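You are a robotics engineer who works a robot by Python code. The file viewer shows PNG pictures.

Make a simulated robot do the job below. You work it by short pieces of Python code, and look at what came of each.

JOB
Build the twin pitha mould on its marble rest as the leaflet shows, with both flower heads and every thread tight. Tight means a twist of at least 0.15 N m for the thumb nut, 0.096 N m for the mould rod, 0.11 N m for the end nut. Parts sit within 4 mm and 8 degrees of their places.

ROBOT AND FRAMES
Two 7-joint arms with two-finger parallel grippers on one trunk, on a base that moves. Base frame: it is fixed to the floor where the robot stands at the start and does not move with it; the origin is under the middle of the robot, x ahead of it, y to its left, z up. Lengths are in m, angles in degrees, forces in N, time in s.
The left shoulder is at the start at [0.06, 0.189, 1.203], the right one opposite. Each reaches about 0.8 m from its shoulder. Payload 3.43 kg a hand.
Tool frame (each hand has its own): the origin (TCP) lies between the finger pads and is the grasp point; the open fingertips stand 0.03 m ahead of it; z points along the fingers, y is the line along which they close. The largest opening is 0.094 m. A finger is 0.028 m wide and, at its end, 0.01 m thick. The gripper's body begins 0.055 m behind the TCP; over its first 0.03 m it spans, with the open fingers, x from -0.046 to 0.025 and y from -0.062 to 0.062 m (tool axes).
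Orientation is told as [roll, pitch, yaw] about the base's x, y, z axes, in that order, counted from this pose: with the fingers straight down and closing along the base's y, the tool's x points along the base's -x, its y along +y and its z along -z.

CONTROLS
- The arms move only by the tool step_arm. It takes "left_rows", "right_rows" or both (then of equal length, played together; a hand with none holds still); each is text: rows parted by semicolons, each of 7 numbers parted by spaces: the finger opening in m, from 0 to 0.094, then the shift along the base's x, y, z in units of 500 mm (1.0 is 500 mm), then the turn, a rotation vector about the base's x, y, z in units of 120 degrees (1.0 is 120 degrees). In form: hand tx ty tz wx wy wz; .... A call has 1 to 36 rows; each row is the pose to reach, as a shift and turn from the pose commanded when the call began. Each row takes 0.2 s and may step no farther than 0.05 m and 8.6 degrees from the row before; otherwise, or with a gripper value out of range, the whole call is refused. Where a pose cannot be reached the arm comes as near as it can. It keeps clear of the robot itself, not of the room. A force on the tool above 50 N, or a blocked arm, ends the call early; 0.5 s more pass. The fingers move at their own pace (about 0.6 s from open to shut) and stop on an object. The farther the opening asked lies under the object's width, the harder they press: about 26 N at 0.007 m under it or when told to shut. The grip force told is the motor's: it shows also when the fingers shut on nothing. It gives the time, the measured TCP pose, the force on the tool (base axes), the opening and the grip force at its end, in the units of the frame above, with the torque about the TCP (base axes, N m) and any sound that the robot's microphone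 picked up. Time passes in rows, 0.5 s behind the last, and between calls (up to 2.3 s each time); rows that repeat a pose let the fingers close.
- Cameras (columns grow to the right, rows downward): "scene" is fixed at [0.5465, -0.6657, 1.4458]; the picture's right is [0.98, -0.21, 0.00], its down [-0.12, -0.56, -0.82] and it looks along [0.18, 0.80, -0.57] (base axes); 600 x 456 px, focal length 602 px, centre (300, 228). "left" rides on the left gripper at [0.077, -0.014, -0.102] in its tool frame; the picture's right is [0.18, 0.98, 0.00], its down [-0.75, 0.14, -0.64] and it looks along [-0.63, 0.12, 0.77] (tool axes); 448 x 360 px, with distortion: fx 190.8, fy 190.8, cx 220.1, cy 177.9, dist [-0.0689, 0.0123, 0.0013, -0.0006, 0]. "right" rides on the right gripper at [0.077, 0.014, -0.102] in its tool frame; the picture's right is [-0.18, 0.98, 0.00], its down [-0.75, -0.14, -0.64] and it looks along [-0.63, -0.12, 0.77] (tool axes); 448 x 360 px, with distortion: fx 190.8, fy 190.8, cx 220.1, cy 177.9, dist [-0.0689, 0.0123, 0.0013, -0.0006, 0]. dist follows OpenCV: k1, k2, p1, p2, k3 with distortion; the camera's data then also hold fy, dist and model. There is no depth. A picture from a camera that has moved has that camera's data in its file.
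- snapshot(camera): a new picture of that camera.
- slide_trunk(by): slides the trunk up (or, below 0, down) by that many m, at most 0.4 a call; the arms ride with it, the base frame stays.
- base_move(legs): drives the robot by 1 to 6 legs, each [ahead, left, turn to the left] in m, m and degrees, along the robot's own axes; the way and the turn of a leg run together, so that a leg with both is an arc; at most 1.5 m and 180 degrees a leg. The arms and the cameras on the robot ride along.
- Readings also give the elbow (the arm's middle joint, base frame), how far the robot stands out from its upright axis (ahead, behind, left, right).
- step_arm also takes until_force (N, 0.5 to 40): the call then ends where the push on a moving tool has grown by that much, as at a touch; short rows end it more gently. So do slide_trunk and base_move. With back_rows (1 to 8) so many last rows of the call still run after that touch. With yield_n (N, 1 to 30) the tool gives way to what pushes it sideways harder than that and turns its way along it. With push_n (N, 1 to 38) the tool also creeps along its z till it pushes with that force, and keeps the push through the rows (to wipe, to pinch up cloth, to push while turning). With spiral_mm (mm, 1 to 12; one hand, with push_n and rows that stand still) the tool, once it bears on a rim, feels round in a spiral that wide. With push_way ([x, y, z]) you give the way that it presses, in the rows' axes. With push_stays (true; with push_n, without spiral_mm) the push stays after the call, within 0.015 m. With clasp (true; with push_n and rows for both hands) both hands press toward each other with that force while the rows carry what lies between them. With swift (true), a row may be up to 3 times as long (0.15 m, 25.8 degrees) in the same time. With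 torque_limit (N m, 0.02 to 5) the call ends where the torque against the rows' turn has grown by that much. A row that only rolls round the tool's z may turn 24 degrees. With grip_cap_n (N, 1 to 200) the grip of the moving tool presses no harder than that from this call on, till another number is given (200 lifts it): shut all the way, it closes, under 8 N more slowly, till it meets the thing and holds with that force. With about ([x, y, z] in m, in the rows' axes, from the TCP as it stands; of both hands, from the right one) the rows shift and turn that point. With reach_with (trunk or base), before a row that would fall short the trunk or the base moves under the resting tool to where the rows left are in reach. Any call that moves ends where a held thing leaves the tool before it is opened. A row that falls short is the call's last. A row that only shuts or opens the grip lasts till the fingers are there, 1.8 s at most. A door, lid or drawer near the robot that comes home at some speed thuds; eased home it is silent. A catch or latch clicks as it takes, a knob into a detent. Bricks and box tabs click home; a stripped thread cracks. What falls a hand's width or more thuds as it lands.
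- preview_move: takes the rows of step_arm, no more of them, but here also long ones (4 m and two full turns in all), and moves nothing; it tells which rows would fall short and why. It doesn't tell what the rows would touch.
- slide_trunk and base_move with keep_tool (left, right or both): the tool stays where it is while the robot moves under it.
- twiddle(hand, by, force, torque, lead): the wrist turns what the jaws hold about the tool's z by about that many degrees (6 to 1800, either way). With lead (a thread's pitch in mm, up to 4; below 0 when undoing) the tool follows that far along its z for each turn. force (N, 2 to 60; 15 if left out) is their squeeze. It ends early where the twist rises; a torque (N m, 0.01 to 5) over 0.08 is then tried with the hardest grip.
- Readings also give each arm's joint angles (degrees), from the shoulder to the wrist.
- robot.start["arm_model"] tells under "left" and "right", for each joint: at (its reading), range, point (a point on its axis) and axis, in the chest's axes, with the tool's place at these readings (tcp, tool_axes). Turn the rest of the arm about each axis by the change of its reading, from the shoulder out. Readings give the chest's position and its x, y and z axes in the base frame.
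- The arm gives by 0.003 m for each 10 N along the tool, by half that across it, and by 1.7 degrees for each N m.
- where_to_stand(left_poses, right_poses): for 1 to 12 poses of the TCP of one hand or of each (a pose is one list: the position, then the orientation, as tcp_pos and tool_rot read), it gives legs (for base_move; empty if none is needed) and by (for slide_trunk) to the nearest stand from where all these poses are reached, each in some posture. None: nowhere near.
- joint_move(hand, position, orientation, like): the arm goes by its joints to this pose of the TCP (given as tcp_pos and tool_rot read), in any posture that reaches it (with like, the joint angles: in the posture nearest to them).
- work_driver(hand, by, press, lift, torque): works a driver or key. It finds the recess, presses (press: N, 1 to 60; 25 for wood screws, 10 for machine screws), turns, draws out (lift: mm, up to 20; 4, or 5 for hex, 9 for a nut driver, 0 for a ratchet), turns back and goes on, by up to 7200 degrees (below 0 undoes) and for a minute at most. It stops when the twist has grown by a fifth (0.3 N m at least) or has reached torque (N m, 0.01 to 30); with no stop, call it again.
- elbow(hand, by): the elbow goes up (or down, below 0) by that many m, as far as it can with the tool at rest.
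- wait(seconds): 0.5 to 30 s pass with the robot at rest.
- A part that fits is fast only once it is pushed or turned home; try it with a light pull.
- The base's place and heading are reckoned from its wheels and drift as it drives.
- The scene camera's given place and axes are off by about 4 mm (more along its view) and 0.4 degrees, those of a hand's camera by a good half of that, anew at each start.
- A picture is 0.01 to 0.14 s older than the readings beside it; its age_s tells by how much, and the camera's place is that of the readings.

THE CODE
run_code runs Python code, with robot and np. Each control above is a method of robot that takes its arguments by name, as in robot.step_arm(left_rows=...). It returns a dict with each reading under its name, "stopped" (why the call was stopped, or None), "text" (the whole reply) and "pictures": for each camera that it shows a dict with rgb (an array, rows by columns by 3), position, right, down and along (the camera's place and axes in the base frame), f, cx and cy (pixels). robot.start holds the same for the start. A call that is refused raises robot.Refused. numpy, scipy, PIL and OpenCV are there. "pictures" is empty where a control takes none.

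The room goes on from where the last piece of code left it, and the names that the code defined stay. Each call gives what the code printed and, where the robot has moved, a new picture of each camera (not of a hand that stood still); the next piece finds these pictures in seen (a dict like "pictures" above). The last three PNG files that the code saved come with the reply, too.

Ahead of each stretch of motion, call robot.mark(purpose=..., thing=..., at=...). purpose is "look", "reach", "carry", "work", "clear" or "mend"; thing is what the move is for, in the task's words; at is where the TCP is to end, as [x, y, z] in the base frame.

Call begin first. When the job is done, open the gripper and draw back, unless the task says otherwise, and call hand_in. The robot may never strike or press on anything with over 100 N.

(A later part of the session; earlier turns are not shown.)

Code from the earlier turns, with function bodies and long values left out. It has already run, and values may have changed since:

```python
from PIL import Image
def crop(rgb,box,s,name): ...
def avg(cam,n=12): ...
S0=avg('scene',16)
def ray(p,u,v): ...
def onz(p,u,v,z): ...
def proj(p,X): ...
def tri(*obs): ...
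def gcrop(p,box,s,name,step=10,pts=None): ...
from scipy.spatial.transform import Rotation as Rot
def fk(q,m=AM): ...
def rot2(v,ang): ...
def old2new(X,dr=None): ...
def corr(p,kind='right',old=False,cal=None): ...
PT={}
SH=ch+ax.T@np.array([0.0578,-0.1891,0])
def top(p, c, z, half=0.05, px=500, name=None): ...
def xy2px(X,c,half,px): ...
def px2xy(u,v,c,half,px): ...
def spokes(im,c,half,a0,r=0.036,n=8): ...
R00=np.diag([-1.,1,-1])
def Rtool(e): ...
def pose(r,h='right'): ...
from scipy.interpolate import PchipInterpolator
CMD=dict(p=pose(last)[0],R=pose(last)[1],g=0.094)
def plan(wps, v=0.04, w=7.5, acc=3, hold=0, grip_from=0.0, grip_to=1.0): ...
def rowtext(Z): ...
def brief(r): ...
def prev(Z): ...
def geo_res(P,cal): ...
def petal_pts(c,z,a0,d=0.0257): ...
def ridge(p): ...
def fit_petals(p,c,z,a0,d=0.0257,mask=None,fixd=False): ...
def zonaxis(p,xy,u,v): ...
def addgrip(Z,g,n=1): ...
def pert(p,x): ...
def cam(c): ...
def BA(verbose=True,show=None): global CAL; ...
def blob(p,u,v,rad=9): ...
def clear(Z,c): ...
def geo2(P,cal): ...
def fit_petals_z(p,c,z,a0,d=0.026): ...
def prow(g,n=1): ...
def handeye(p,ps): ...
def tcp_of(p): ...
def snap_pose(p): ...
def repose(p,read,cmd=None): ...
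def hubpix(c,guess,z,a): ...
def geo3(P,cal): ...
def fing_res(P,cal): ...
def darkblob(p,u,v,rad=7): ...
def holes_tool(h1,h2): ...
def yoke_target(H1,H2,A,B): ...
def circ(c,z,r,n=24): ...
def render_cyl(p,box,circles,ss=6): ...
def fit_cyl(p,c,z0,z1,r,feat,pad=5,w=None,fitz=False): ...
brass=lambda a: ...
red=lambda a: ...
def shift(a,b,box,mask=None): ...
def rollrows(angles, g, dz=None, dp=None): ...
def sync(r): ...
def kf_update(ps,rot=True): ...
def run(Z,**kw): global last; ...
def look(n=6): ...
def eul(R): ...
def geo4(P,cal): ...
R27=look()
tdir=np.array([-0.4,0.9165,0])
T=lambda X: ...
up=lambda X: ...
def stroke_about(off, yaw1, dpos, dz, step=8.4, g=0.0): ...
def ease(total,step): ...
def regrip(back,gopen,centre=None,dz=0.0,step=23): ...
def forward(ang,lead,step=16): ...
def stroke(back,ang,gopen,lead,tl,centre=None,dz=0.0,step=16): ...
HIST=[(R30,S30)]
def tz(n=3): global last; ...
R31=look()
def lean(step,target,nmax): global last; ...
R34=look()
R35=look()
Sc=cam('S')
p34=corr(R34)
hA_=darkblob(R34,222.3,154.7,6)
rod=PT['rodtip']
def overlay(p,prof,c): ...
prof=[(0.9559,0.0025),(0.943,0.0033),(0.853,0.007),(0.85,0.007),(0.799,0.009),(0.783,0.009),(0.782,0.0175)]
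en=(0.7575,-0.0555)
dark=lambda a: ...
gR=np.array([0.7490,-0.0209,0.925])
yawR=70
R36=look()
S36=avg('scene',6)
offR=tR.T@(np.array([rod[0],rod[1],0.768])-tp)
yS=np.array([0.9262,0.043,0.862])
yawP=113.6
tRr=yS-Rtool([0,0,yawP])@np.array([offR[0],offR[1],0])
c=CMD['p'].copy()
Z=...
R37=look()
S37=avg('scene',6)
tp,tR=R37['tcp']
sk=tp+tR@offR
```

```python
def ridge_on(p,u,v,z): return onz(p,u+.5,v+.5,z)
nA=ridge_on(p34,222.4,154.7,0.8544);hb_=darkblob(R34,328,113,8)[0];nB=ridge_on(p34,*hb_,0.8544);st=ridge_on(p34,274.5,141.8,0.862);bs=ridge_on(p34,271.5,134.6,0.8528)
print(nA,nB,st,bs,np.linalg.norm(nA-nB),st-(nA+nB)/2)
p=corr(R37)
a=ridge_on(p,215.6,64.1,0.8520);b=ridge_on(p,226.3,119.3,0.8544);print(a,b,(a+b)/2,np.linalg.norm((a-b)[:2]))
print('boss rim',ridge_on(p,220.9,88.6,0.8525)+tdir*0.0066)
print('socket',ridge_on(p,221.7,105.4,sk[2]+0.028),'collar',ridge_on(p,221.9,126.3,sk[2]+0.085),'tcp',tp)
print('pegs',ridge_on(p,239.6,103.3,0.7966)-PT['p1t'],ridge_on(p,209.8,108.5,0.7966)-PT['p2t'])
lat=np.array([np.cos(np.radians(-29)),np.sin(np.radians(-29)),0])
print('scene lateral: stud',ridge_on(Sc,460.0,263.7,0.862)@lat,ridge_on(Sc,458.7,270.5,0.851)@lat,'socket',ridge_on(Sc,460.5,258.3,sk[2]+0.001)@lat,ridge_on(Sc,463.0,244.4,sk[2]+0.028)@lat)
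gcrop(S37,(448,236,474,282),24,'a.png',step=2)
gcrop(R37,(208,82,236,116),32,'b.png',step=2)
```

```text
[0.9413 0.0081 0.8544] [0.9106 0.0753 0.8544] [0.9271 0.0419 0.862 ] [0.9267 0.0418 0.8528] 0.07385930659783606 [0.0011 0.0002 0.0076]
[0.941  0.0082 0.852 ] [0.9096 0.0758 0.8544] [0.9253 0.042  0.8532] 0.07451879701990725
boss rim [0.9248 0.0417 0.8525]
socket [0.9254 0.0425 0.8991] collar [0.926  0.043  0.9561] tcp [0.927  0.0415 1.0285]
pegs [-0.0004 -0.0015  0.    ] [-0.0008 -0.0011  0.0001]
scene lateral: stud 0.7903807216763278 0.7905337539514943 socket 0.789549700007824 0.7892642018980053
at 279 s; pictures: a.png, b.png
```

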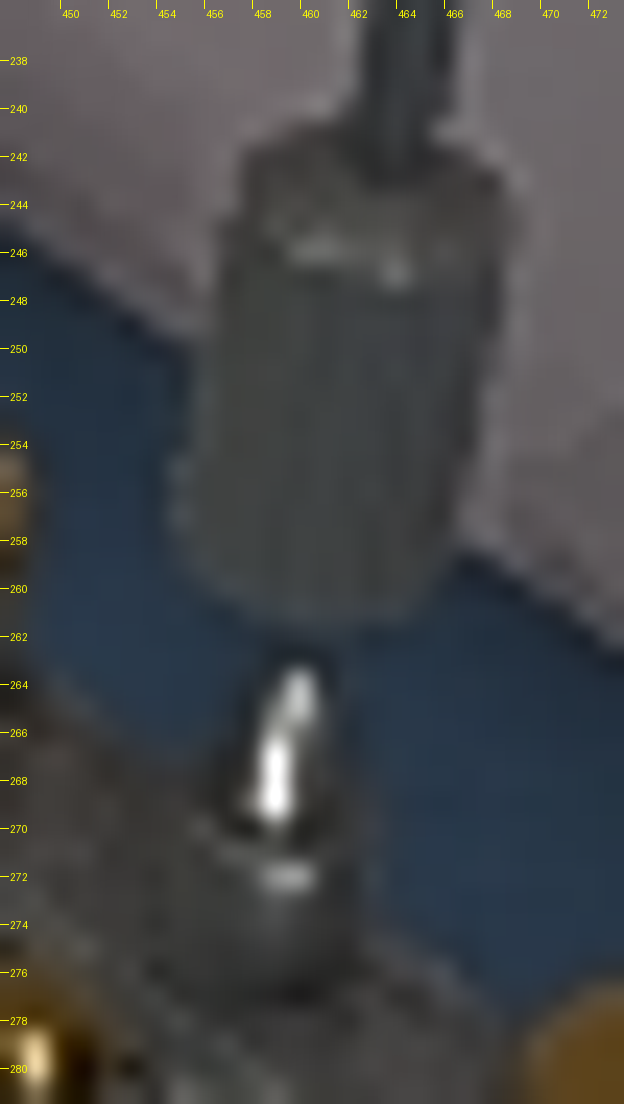

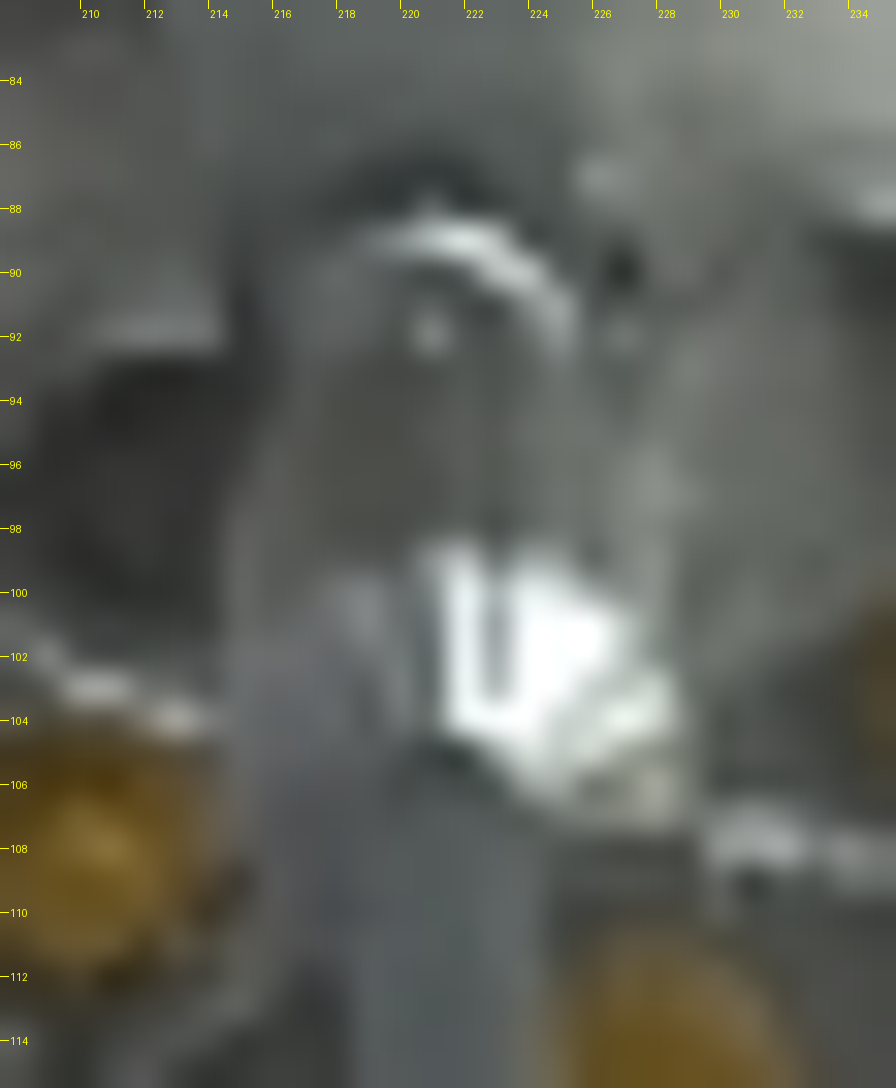

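```python
c=CMD['p']+np.array([0.0007,-0.0003,0]);print(c)
Z=plan([((c[0],c[1],c[2]-0.005),None,0)],v=0.003,acc=1)
Z2=np.array([np.r_[c[0],c[1],c[2]-0.005-0.0012*k,0,0,0,0] for k in range(1,13)])
Z=np.vstack([Z,Z2,Z2[-1:]])
r=run(Z,until_force=3)
R38=look();S38=avg('scene',6)
tp,tR=R38['tcp'];print(tp,eul(tR),tp+tR@offR)
print(shift(S37,S38,(462,312,494,330)))
gcrop(S38,(430,205,500,295),12,'c.png',step=5)
gcrop(R38,(175,55,270,150),11,'a.png')
```

```text
[0.9277 0.0412 1.0285]
t 282.7 stopped stopped in row 14 (right hand): the force on the tool changed by as much as was asked; the commanded pose now lies on the row's line, as far along as the tool got pos [0.9282, 0.0429, 1.0123] rot [0.2, 0.1, 113.6] F [-0.2, -0.7, -0.2] T [0.05, -0.1, 0.02] w 0.005 gf 26.3 q [93.4, 66.4, 22.2, 50.5, 0.0, 41.2, -90.0] chest z 1.3667
    {"right joints allow a turn about the tool's z of": [260.0, -80.0], 'stopped in row 14 (right hand)': "the force on the tool changed by as much as was asked; the commanded pose now lies on the row's line, as far along as the tool got"}
[0.9279 0.0417 1.0119] [  0.2305   0.0814 113.6902] [0.9274 0.0429 0.8545]
[-0.2841 -0.0139]
at 283 s; pictures: scene, right, c.png, a.png
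```

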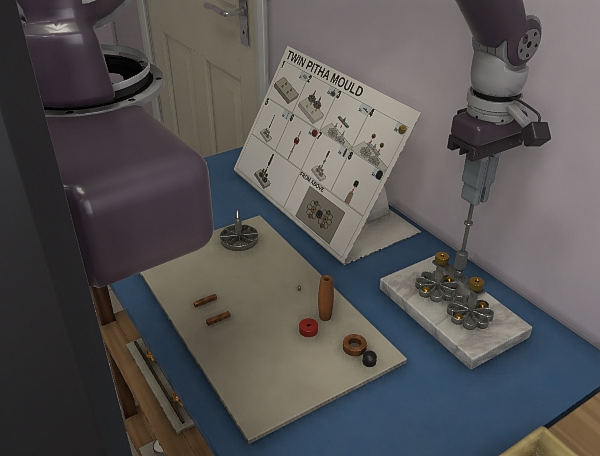

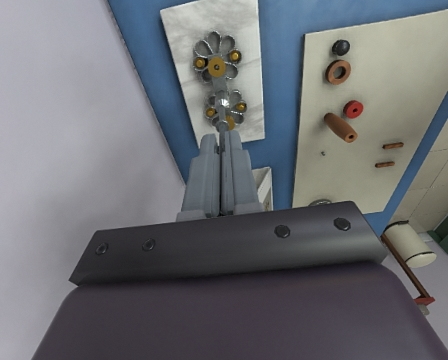

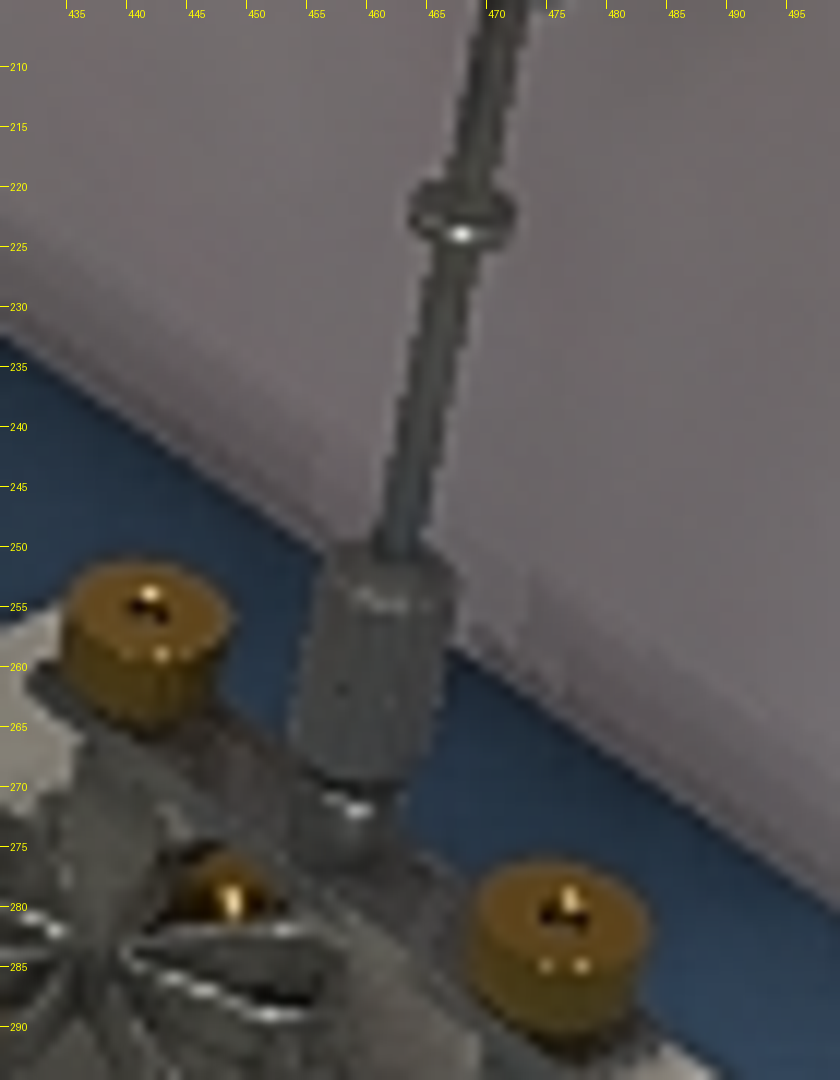

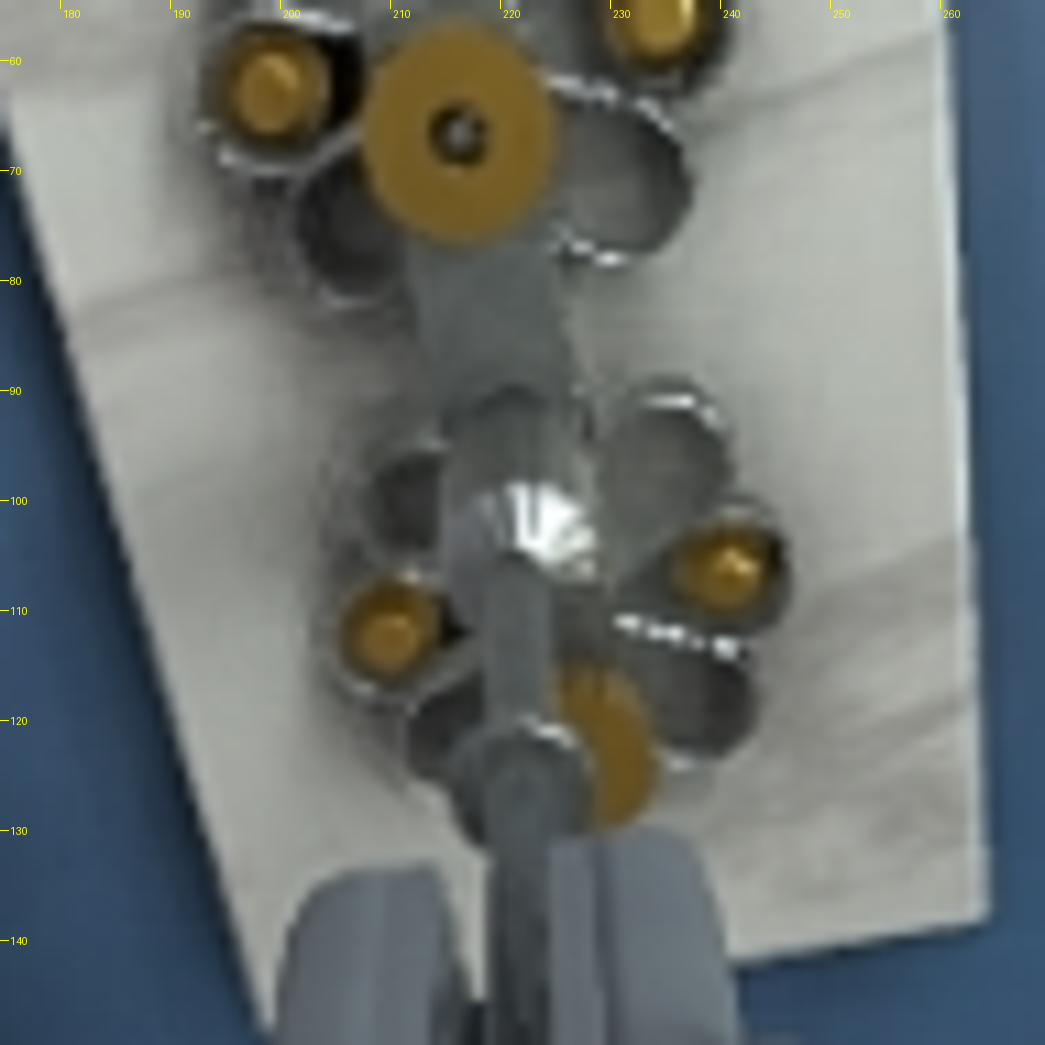

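```python
robot.mark(purpose='work',thing='mould rod',at=[0.927,0.042,1.009])
def turn_about(pw,angles,dz=0.0,g=0.0):
    # turn about the upright line through the world point pw
    Z=[]
    for a in angles:
        Rd=Rot.from_euler('z',a,degrees=True).as_matrix();p=pw+Rd@(CMD['p']-pw);p[2]=CMD['p'][2]+dz*a/angles[-1]
        Z.append(np.r_[p,0,0,np.radians(a),g])
    return np.array(Z)
axR=CMD['p']+CMD['R']@np.array([-0.0015,-0.0003,0.0]);print(axR)
Z=turn_about(axR,ease(-225,8.4),-0.0005)
r=run(Z,torque_limit=0.12)
R39=look();S39=avg('scene',6)
tp,tR=R39['tcp'];print(tp,eul(tR))
def rodshift(S_): return shift(S38,S_,(461,216,475,228)),shift(S38,S_,(452,246,470,258)),shift(S38,S_,(462,312,494,330))
print(rodshift(S39))
gcrop(S39,(430,205,500,295),12,'c.png',step=5)
gcrop(R39,(175,55,270,150),11,'a.png')
```

```text
[0.9276 0.0432 1.0119]
t 288.8 stopped None pos [0.9274, 0.0452, 1.0121] rot [-0.1, -0.4, -111.4] F [0.2, -1.5, 0.0] T [0.0, 0.04, 0.01] w 0.005 gf 25.9 q [93.0, 67.0, 21.4, 50.4, -0.3, 41.5, 135.8] chest z 1.3667
    {"right joints allow a turn about the tool's z of": [30.0, -300.0]}
[0.9284 0.0448 1.0115] [  -0.0771   -0.4293 -111.4284]
(array([-0.1152,  0.0026]), array([-0.011 ,  0.1033]), array([ 0.2755, -0.2557]))
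at 289 s; pictures: scene, right, c.png, a.png
```

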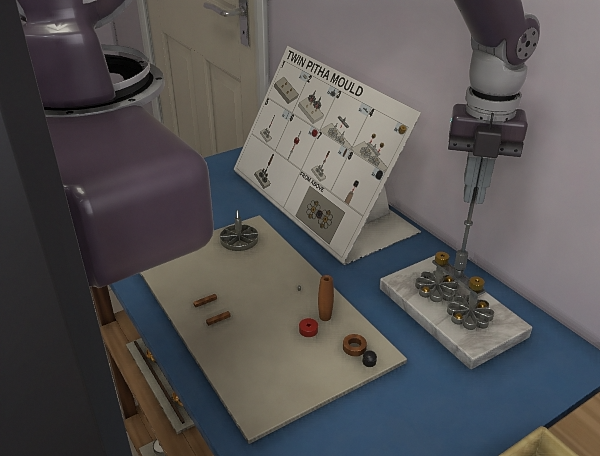

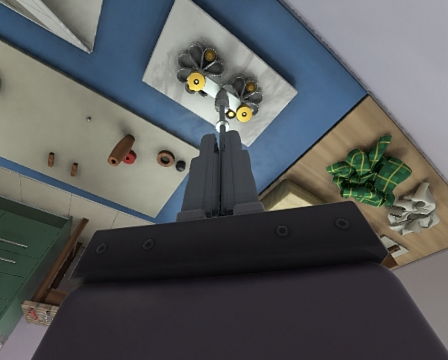

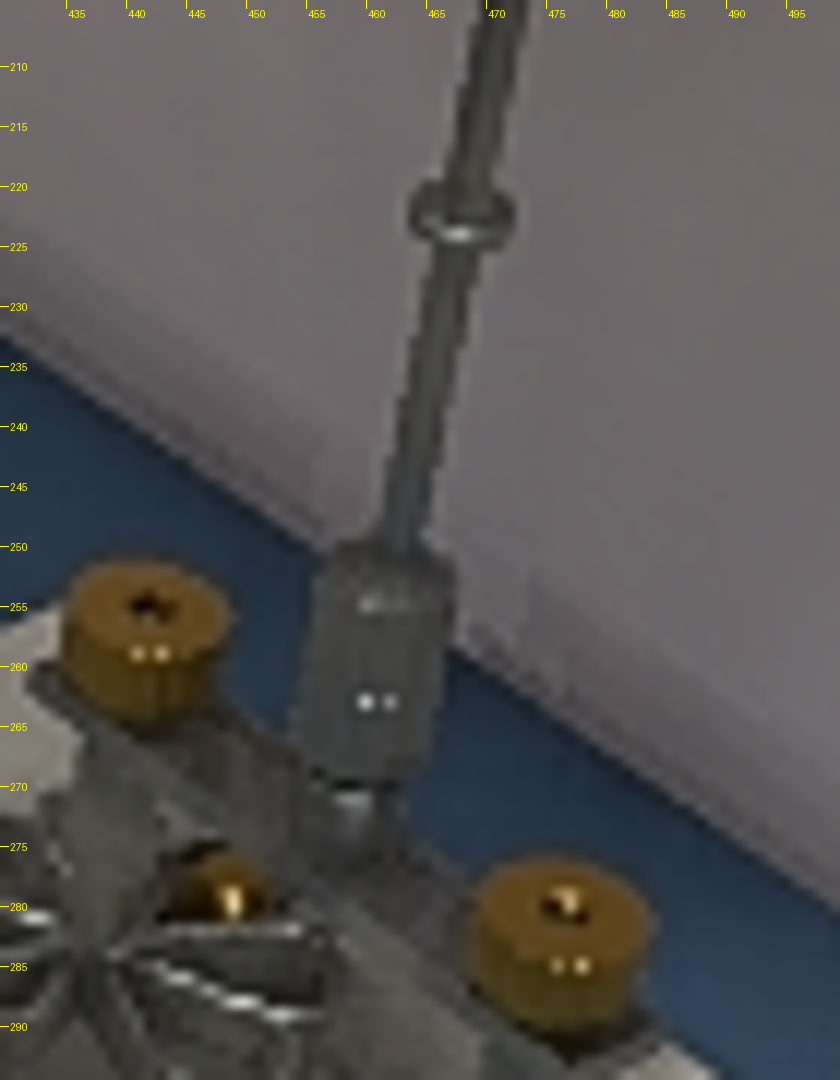

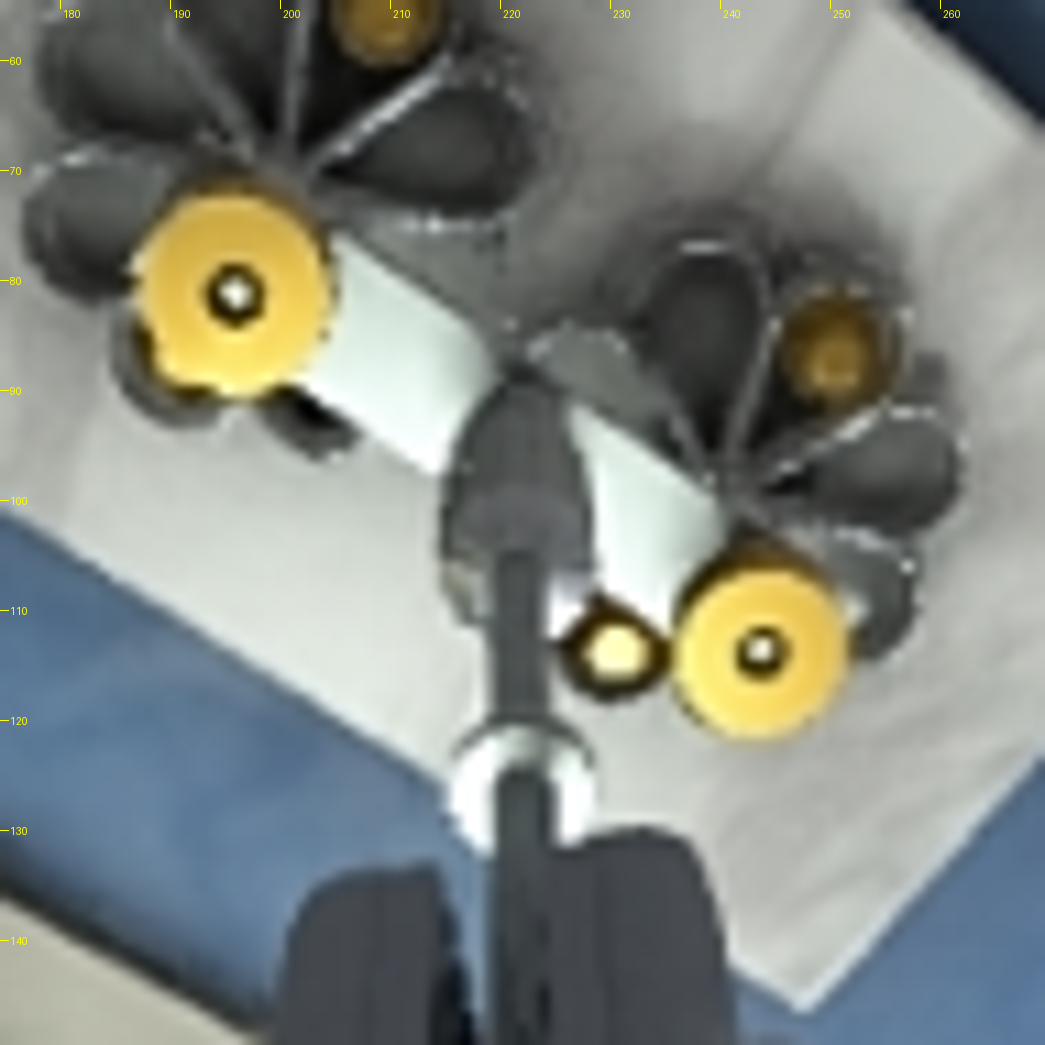

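```python
def regrip(back,gopen,centre=None,dz=0.0,step=23,level=False):
    Z=[prow(gopen)[0]];p=CMD['p'].copy()
    if centre is not None: p[:2]=centre[:2]
    p[2]+=dz
    tilt=Rot.from_matrix(Rtool([0,0,eul(CMD['R'])[2]])@CMD['R'].T) if level else Rot.identity()
    if np.linalg.norm(p-CMD['p'])>1e-5 or level: Z.append(np.r_[p,tilt.as_rotvec(),gopen])
    zax=-(tilt.as_matrix()@CMD['R'])[:,2]
    for a in ease(back,step):
        rv=(Rot.from_rotvec(zax*np.radians(a))*tilt).as_rotvec();nv=np.linalg.norm(rv)
        if abs(a)>90 and rv@zax*a<0: rv=rv/nv*(nv-2*np.pi)
        Z.append(np.r_[p,rv,gopen])
    return addgrip(np.array(Z),0.0)
def stroke(back,ang,gopen,lead,tl,centre=None,dz=0.0,step=16,level=False):
    r=run(regrip(back,gopen,centre,dz,level=level))
    if r['stopped']: return r
    return run(forward(ang,lead,step),torque_limit=tl)
HR=[(R39,S39)]
for i in range(3):
    r=stroke(260,260,0.014,0.001,0.09,centre=(0.9272,0.0428) if i==0 else None,level=(i==0))
    HR.append((look(),avg('scene',8)))
    print(rodshift(HR[-1][1]))
    if r['stopped']:break
Image.fromarray(np.hstack([np.array(gcrop(h[1],(448,240,473,282),14,None,step=5)) for h in HR])).save('b.png')
```

```text
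t 292.7 stopped None pos [0.9272, 0.0427, 1.0128] rot [0.2, -0.1, 148.9] F [0.1, -1.1, -0.1] T [0.07, -0.03, 0.01] w 0.0051 gf 26.1 q [93.3, 66.8, 21.3, 51.2, 0.0, 40.9, -125.0] chest z 1.3667
    {"right joints allow a turn about the tool's z of": [290.0, -40.0]}
t 296.9 stopped None pos [0.926, 0.0428, 1.0104] rot [0.2, -0.2, -111.2] F [0.7, 0.0, -0.3] T [0.05, -0.02, 0.02] w 0.0056 gf 25.4 q [93.2, 66.6, 21.5, 51.6, -0.2, 40.3, 135.4] chest z 1.3667
    {"right joints allow a turn about the tool's z of": [30.0, -300.0]}
(array([-0.485 ,  0.9186]), array([-0.1852,  0.5151]), array([-0.0868,  0.1055]))
t 301.2 stopped None pos [0.9268, 0.0423, 1.0111] rot [-0.1, 0.1, 148.9] F [-0.3, -0.3, 0.4] T [-0.03, -0.01, -0.01] w 0.0052 gf 25.9 q [93.3, 66.7, 21.1, 52.0, -0.1, 40.1, -125.0] chest z 1.3667
    {"right joints allow a turn about the tool's z of": [290.0, -40.0]}
t 305.2 stopped None pos [0.9273, 0.0428, 1.0104] rot [-0.2, -0.1, -111.5] F [-0.5, -1.7, 0.4] T [-0.03, 0.0, 0.06] w 0.0052 gf 25.7 q [93.4, 67.1, 20.7, 51.7, 0.2, 40.5, 135.1] chest z 1.3667
    {"right joints allow a turn about the tool's z of": [30.0, -300.0]}
(array([-0.0272,  1.1001]), array([0.0153, 0.9324]), array([-0.0449,  0.1236]))
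t 309.7 stopped None pos [0.9263, 0.0429, 1.0108] rot [0.0, 0.0, 148.8] F [0.3, 1.1, 3.1] T [0.03, -0.05, -0.05] w 0.0057 gf 26.1 q [93.4, 66.8, 20.8, 52.2, 0.1, 40.1, -125.1] chest z 1.3668
    {"right joints allow a turn about the tool's z of": [290.0, -40.0]}
t 313.7 stopped None pos [0.9257, 0.0419, 1.0104] rot [0.3, 0.3, -111.5] F [0.7, 1.4, 1.9] T [0.11, -0.1, -0.01] w 0.0057 gf 26.4 q [93.4, 66.2, 21.4, 52.9, 0.2, 39.1, 135.1] chest z 1.3667
    {"right joints allow a turn about the tool's z of": [30.0, -300.0]}
(array([-0.8825,  2.0019]), array([-0.4715,  1.1824]), array([-0.1715,  0.1973]))
at 314 s; pictures: scene, right, b.png
```

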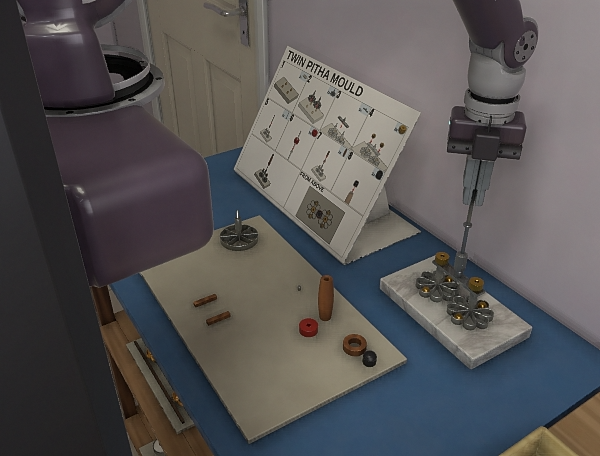

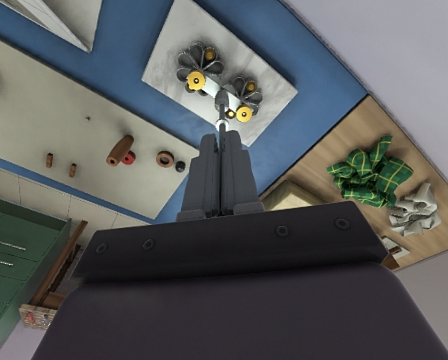

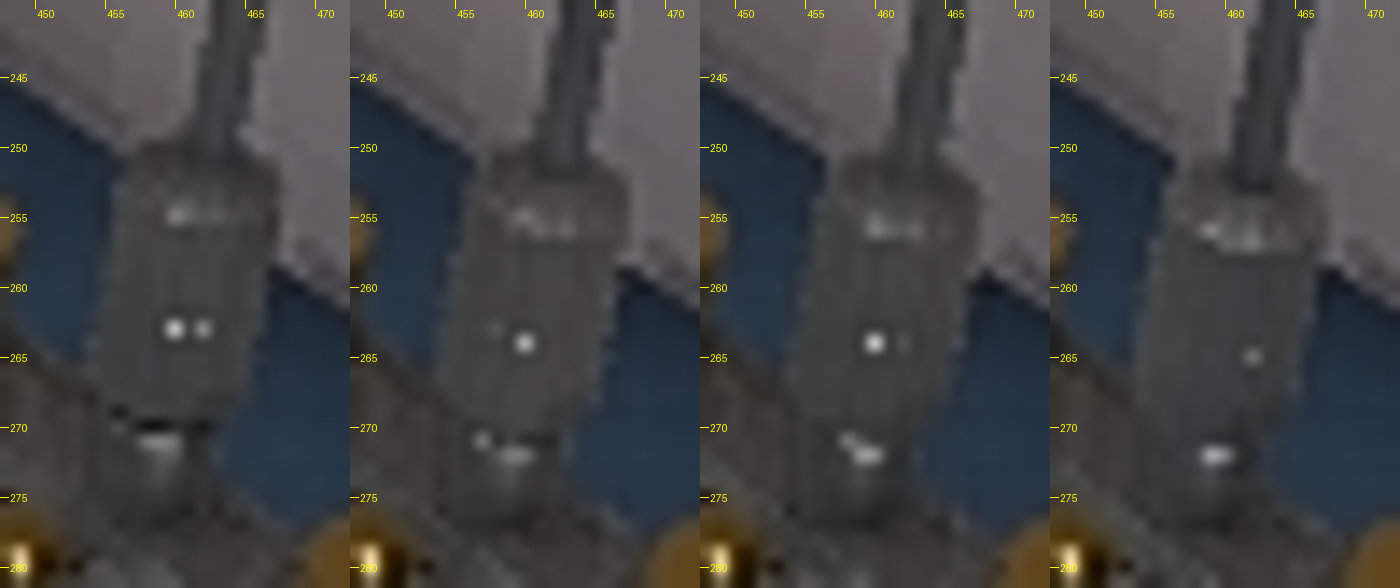

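```python
print(CMD['p'],eul(CMD['R']))
for i in range(2):
    r=stroke(260,260,0.014,0.0009,0.09,centre=(0.9270,0.0428) if i==0 else None,step=14,level=False)
    HR.append((look(),avg('scene',8)))
    print(rodshift(HR[-1][1]))
    if r['stopped']:break
Image.fromarray(np.hstack([np.array(gcrop(h[1],(448,240,473,282),14,None,step=5)) for h in HR[-4:]])).save('b.png')
```

```text
[0.9271 0.0425 1.0098] [   0.0357    0.0136 -111.3299]
t 318.0 stopped None pos [0.9268, 0.0431, 1.0096] rot [0.2, 0.1, 149.0] F [0.5, -2.0, -0.1] T [-0.01, -0.05, -0.02] w 0.0055 gf 25.4 q [93.2, 67.2, 20.5, 52.0, -0.2, 40.3, -124.7] chest z 1.3667
    {"right joints allow a turn about the tool's z of": [290.0, -40.0]}
t 322.4 stopped None pos [0.9253, 0.0419, 1.0091] rot [0.2, 0.0, -111.5] F [0.1, -1.0, 1.3] T [0.05, -0.06, 0.04] w 0.0055 gf 25.9 q [93.2, 66.7, 21.1, 52.4, -0.1, 39.5, 135.4] chest z 1.3667
    {"right joints allow a turn about the tool's z of": [30.0, -300.0]}
(array([-0.7554,  2.0742]), array([-0.406 ,  1.3485]), array([-0.0388,  0.1277]))
t 326.1 stopped None pos [0.9262, 0.0423, 1.0091] rot [0.0, -0.3, 148.6] F [-0.2, 0.2, 0.6] T [-0.03, 0.02, 0.03] w 0.0055 gf 26.7 q [93.3, 67.3, 20.6, 52.1, 0.3, 40.0, -125.0] chest z 1.3667
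    {"right joints allow a turn about the tool's z of": [290.0, -40.0]}
t 332.0 stopped None pos [0.9267, 0.0424, 1.0086] rot [0.1, -0.2, -111.0] F [1.5, -0.4, 0.8] T [0.0, 0.04, 0.09] w 0.0057 gf 26.5 q [93.2, 67.3, 20.6, 52.1, -0.1, 39.9, 135.0] chest z 1.3667
    {"right joints allow a turn about the tool's z of": [30.0, -300.0]}
(array([-0.7539,  2.5448]), array([-0.4758,  1.656 ]), array([-0.1743,  0.2062]))
at 332 s; pictures: scene, b.png
```

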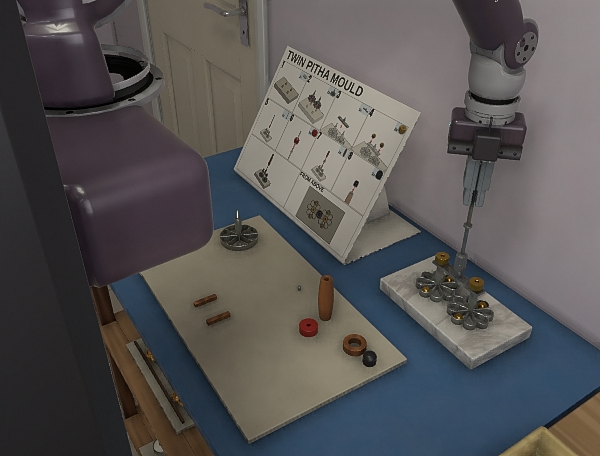

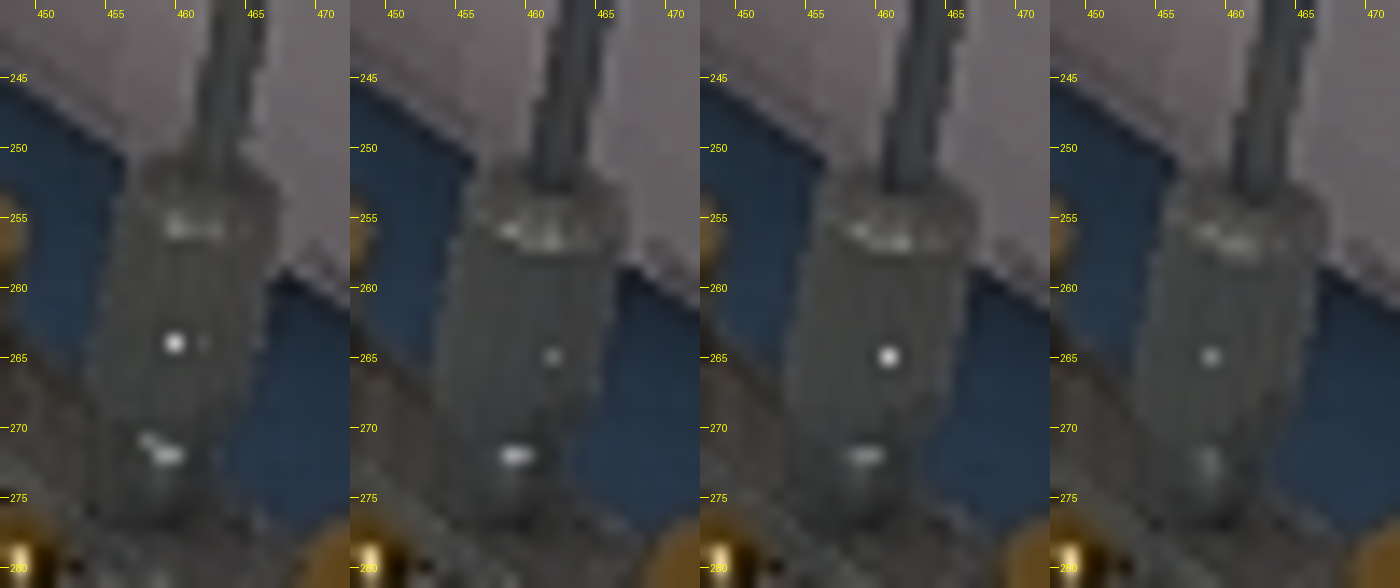

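```python
t0,v=tz(4);print(t0,v)
r=run(rollrows(-1.5*np.arange(1,19),0.0),torque_limit=round(max(0.14-t0,0.06),3))
print(tz(4))
HR.append((look(),avg('scene',8)));print(rodshift(HR[-1][1]))
Image.fromarray(np.hstack([np.array(gcrop(h[1],(448,240,473,282),14,None,step=5)) for h in HR[-3:]])).save('b.png')
```

```text
0.025 [0.01, 0.03, 0.03, 0.03]
t 338.8 stopped None pos [0.9257, 0.0438, 1.0087] rot [0.3, 0.0, -138.3] F [2.4, -1.7, 1.1] T [0.05, 0.04, 0.06] w 0.0055 gf 25.8 q [93.1, 66.9, 20.9, 52.5, -0.4, 39.5, 162.7] chest z 1.3667
    {"right joints allow a turn about the tool's z of": [10.0, -330.0]}
(0.03, [0.07, 0.01, 0.0, 0.04])
(array([-1.4653,  2.3098]), array([-0.8103,  1.5996]), array([-0.1337,  0.0359]))
at 341 s; pictures: scene, right, b.png
```

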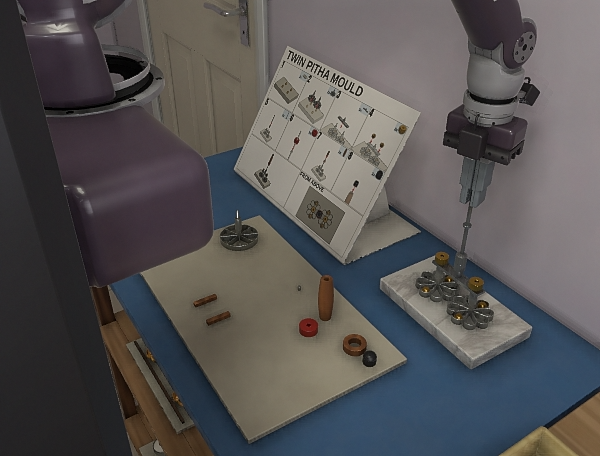

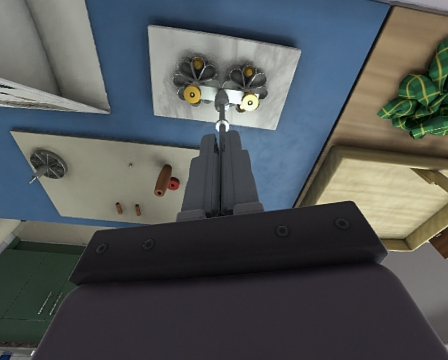

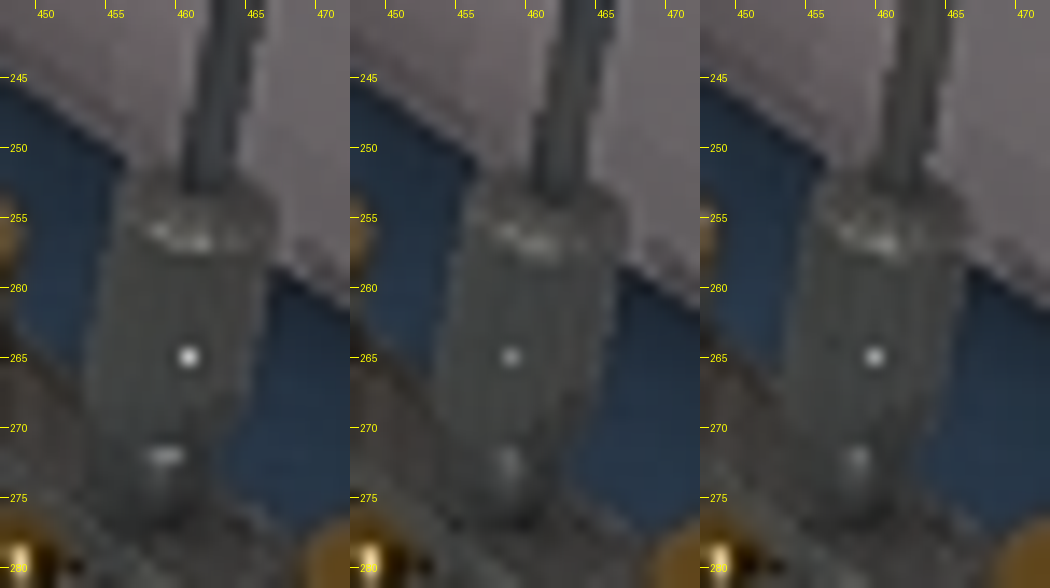

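```python
def boxdist(P,lo,hi):
    d=np.maximum(np.maximum(np.array(lo)-P,P-np.array(hi)),0);return np.linalg.norm(d,axis=1)
def hand_dist(p,R,w,pts):
    P=(pts[:,:3]-p)@R;out={}
    Pa=P.copy();Pa[:,1]=abs(Pa[:,1])
    out['finger']=np.minimum(boxdist(Pa,(-0.014,w/2,0.006),(0.014,w/2+0.0105,0.03)),boxdist(Pa,(-0.015,w/2-0.002,-0.055),(0.015,w/2+0.02,0.008)))
    out['body']=boxdist(P,(-0.046,-0.064,-0.125),(0.025,0.064,-0.055))
    rr=np.c_[np.hypot(P[:,0],P[:,1]),np.zeros(len(P)),P[:,2]];out['wrist']=boxdist(rr,(0,-1,-0.26),(0.047,1,-0.1))
    out['cam']=np.minimum(boxdist(P,(0.062,-0.004,-0.145),(0.112,0.032,-0.086)),boxdist(P,(0.03,0,-0.14),(0.08,0.028,-0.11)))
    return {k:float((v-pts[:,3]).min()) for k,v in out.items()}
def line(c,z0,z1,r,n=40): return np.c_[np.full(n,c[0]),np.full(n,c[1]),np.linspace(z0,z1,n),np.full(n,r)]
def disc(c,z,r): return np.c_[np.vstack([circ(c,z,r,16),circ(c,z,r/2,8)]),np.zeros(24)]
RC=np.array([0.9268,0.0426])
L0_=np.array([0.78,0.193,0.763]);L1_=np.array([0.908,0.25,1.03]);ld=np.array([-0.43,0.903,0])
OB=dict(rod=np.vstack([line(RC,0.884,1.038,0.0032,80),disc(RC,0.937,0.007)]),socket=np.vstack([disc(RC,z,0.00875) for z in np.linspace(0.853,0.88,10)]),
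 nuts=np.vstack([disc(c,z,0.0107) for c in((0.9414,0.008),(0.9108,0.0772)) for z in(0.8545,0.848,0.841)]),
 heads=np.vstack([disc(c,0.798,0.037) for c in((0.9414,0.008),(0.9108,0.0772))]),
 handle=line((0.7166,0.0527),0.78,0.84,0.013),
 leaflet=np.array([np.r_[L0_+(L1_-L0_)*a+ld*b,0.003] for a in np.linspace(0,1,30) for b in np.linspace(0,0.4,12)]))
def check(Z,names=None,sub=3):
    prevz=np.r_[CMD['p'],0,0,0,CMD['g']];best={}
    for i,z in enumerate(Z):
        for s in np.linspace(0,1,sub+1)[1:]:
            q=prevz*(1-s)+z*s;R=Rot.from_rotvec(q[3:6]).as_matrix()@CMD['R']
            for k in (names or OB):
                for part,d in hand_dist(q[:3],R,q[6],OB[k]).items():
                    if d<best.get((k,part),(9,))[0]: best[(k,part)]=(round(d,4),i)
        prevz=z
    print({k:v for k,v in best.items() if v[0]<0.04})
def plan2(wps,v=0.04,w=7.8,acc=3,hold=0):
    # as plan, but by roll, pitch, yaw that run on past 180 degrees; wps: (pos,[roll,pitch,yaw],opening)
    e0=eul(CMD['R']);A=np.array([np.r_[CMD['p'],e0,CMD['g']]]+[np.r_[p,e,g] for p,e,g in wps])
    def dist(Y):
        Rr=Rot.from_euler('xyz',Y[:,3:6],degrees=True);an=np.degrees((Rr[1:]*Rr[:-1].inv()).magnitude())
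        return np.maximum(np.maximum(np.linalg.norm(np.diff(Y[:,:3],axis=0),axis=1)/v,an/w),1e-6)
    s=np.r_[0,np.cumsum(dist(A))];f=PchipInterpolator(s,A);ss=np.linspace(0,s[-1],800);L=np.r_[0,np.cumsum(dist(f(ss)))]
    N=1
    while True:
        k=np.arange(N); sp=np.minimum(1,np.minimum(k+1,N-k)/acc)
        if sp.sum()>=L[-1]: break
        N+=1
    Y=f(np.interp(np.cumsum(sp)/sp.sum()*L[-1],L,ss));Z=[];pv=np.zeros(3)
    for y in Y:
        rv=Rot.from_matrix(Rtool(y[3:6])@CMD['R'].T).as_rotvec();nv=np.linalg.norm(rv)
        if nv>1e-6:
            alt=rv/nv*(nv-2*np.pi)
            if np.linalg.norm(alt-pv)<np.linalg.norm(rv-pv): rv=alt
        pv=rv;Z.append(np.r_[y[:3],rv,y[6]])
    return np.vstack([Z]+[Z[-1:]]*hold)
TH=42;PSI=32;Q=np.r_[RC,0.872]
def tilted(psi,back=0.0,th=TH): R=Rtool([0,-th,psi]);return Q-R[:,2]*(0.023+back)
print(CMD['p'],eul(CMD['R']),tilted(PSI),tilted(PSI,0.035))
c=CMD['p'].copy();dr=np.array([np.cos(np.radians(221.7)),np.sin(np.radians(221.7)),0])
g0=CMD['g'];CMD['g']=0.03
Za=plan2([(c+dr*0.035+[0,0,0.006],[0,0,-132],0.03),((0.86,0.005,1.025),[0,0,-80],0.03),((0.845,0.0,1.01),[0,-6,-15],0.032),((0.855,0.003,0.965),[0,-26,22],0.034),(tilted(PSI,0.04),[0,-TH,PSI],0.034)],v=0.03,w=8.2,acc=2,hold=1)
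print(len(Za));check(Za);CMD['g']=g0
prev(Za)
```

```text
[0.9267 0.0427 1.0083] [   0.0869    0.0098 -138.2668] [0.9137 0.0344 0.8891] [0.8939 0.022  0.9151]
26
{('rod', 'finger'): (0.0095, 0), ('rod', 'body'): (0.0229, 0), ('socket', 'finger'): (0.0253, 25), ('nuts', 'finger'): (0.0372, 25)}
26 rows: right hand would fall short: row 23, 24, 25, 26 (row 23: joint 3 at its end (1 is at the shoulder); short by 0.02 m and 9.0 degrees; another posture of the arm reaches the last pose; with reach_with the robot looks for a place from which the rows are in reach)
at 341 s; pictures: scene
```

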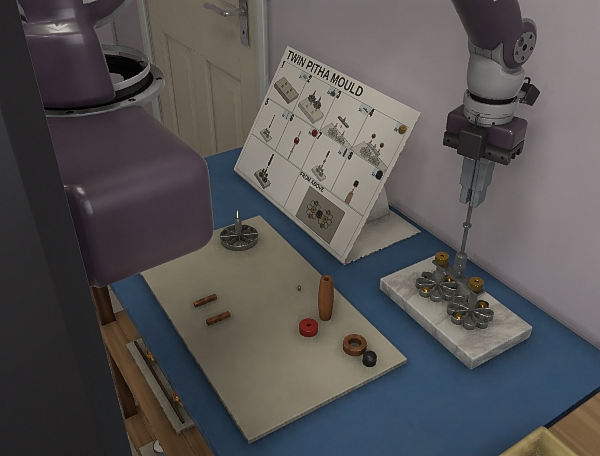

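```python
def plan3(wps,az,v=0.03,w=8.2,acc=2,hold=0,start=None):
    # wps: (pos, lean, spin, opening); the hand leans toward the heading az while it spins about its own z
    ax=np.array([np.sin(np.radians(az)),-np.cos(np.radians(az)),0])
    RR=lambda Y:Rot.from_rotvec(np.radians(Y[:,3:4])*ax)*Rot.from_euler('z',Y[:,4:5],degrees=True)
    st=start or (0,eul(CMD['R'])[2])
    A=np.array([np.r_[CMD['p'],st,CMD['g']]]+[np.r_[p,a,b,g] for p,a,b,g in wps])
    def dist(Y):
        Rr=RR(Y);an=np.degrees((Rr[1:]*Rr[:-1].inv()).magnitude())
        return np.maximum(np.maximum(np.linalg.norm(np.diff(Y[:,:3],axis=0),axis=1)/v,an/w),1e-6)
    s=np.r_[0,np.cumsum(dist(A))];f=PchipInterpolator(s,A);ss=np.linspace(0,s[-1],800);L=np.r_[0,np.cumsum(dist(f(ss)))]
    N=1
    while True:
        k=np.arange(N); sp=np.minimum(1,np.minimum(k+1,N-k)/acc)
        if sp.sum()>=L[-1]: break
        N+=1
    Y=f(np.interp(np.cumsum(sp)/sp.sum()*L[-1],L,ss));Z=[];pv=np.zeros(3)
    for y,Rm in zip(Y,RR(Y).as_matrix()):
        rv=Rot.from_matrix(Rm@R00@CMD['R'].T).as_rotvec();nv=np.linalg.norm(rv)
        if nv>1e-6:
            alt=rv/nv*(nv-2*np.pi)
            if np.linalg.norm(alt-pv)<np.linalg.norm(rv-pv): rv=alt
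        pv=rv;Z.append(np.r_[y[:3],rv,y[5]])
    return np.vstack([Z]+[Z[-1:]]*hold)
AZ=np.degrees(np.arctan2(*(RC-SH[:2])[::-1]));print(AZ)
nd=np.array([np.cos(np.radians(AZ)),np.sin(np.radians(AZ)),0])
def along(d,z): return np.r_[RC-nd[:2]*d,z]
def extra_rows(poses,g):
    Z=[]
    for p_,e in poses: Z.append(np.r_[p_,Rot.from_matrix(Rtool(e)@CMD['R'].T).as_rotvec(),g])
    return np.array(Z)
for th in (42,38):
    g0=CMD['g'];CMD['g']=0.03
    Za=plan3([(c+dr*0.035+[0,0,0.006],0,-132,0.03),(along(0.075,1.025),0,-80,0.03),(along(0.085,1.005),10,-20,0.032),(along(0.075,0.96),28,12,0.034),(tilted(AZ,0.04,th),th,AZ,0.034)],AZ,hold=1)
    print(len(Za));check(Za);CMD['g']=g0
    Zx=extra_rows([(tilted(a,0,th),[0,-th,a]) for a in (AZ,AZ-10,AZ-20,AZ-30,AZ-40)],0.03)
    prev(np.vstack([Za,Zx]))
```

```text
24.0489637184689
24
{('rod', 'finger'): (0.0098, 0), ('rod', 'body'): (0.0229, 0), ('socket', 'finger'): (0.0253, 22), ('nuts', 'finger'): (0.0398, 23)}
29 rows: every row is in reach
24
{('rod', 'finger'): (0.0098, 0), ('rod', 'body'): (0.0229, 0), ('socket', 'finger'): (0.0253, 23)}
29 rows: every row is in reach
at 341 s; pictures: scene
```

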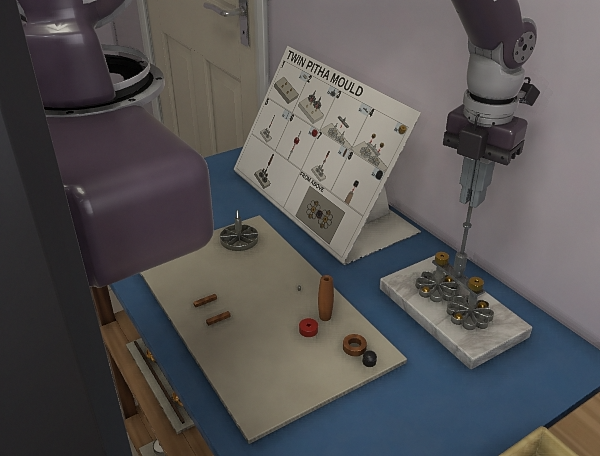

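```python
import inspect
print(CMD, AZ, RC, Q, dr)
s=robot.snapshot(camera='scene')
print(s['text'][:1500])
```

```text
{'p': array([0.9267, 0.0427, 1.0083]), 'R': array([[ 0.7463,  0.6657,  0.0011],
       [ 0.6657, -0.7463, -0.001 ],
       [ 0.0002,  0.0015, -1.    ]]), 'g': 0.0} 24.0489637184689 [0.9268 0.0426] [0.9268 0.0426 0.872 ] [-0.7466 -0.6652  0.    ]
taken
at 341 s; pictures: none, as the robot has not moved
```

```python
import dis
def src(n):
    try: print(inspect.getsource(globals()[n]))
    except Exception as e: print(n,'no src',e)
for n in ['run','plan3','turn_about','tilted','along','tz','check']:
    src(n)
print(list(seen.keys()) if 'seen' in globals() else None)
print(OB.keys() if isinstance(OB,dict) else OB)
```

```text
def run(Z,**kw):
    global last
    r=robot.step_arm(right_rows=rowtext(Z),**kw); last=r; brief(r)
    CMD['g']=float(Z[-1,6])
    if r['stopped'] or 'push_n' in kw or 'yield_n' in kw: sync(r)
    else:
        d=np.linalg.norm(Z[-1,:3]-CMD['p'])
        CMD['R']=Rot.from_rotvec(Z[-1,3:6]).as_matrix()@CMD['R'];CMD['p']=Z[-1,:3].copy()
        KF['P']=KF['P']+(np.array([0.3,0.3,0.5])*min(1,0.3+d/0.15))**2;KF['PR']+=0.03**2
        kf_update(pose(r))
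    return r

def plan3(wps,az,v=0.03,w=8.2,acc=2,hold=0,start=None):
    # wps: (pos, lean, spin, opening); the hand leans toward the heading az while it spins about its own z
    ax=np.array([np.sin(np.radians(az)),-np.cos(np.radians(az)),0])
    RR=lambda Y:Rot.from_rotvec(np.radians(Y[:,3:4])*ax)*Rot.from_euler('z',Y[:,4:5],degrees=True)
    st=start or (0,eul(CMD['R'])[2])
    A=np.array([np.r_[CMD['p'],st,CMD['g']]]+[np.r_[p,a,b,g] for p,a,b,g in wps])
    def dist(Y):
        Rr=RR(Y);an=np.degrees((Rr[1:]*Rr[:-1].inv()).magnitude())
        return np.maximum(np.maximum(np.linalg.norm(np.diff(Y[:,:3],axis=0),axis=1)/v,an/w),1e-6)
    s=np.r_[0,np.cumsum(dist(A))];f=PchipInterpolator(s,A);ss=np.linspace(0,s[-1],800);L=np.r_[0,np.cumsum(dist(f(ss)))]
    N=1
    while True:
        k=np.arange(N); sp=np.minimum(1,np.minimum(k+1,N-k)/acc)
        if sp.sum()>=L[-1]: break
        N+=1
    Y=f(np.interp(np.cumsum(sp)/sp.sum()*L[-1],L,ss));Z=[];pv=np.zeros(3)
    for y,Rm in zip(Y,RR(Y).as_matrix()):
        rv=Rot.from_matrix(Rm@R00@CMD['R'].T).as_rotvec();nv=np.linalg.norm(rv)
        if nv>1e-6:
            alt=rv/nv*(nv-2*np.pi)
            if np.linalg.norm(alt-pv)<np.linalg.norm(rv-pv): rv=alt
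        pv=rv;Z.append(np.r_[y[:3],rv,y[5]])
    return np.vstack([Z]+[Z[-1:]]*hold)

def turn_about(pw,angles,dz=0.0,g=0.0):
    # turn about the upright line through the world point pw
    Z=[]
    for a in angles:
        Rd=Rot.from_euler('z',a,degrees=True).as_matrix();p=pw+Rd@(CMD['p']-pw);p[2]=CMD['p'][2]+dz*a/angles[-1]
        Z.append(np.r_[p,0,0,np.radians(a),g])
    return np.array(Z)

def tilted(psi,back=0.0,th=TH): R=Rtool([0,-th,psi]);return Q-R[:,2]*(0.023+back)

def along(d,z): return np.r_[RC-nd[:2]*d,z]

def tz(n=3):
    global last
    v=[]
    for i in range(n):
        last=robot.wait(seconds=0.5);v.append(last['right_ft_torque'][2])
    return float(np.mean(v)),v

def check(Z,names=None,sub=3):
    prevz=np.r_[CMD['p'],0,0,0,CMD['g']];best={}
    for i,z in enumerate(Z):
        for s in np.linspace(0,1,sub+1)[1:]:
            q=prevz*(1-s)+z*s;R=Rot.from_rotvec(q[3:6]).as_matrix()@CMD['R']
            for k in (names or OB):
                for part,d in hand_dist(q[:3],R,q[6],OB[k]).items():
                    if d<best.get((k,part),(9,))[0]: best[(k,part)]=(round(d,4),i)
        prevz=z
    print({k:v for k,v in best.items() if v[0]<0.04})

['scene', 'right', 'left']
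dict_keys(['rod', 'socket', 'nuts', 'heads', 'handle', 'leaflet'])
at 341 s; pictures: none, as the robot has not moved
```

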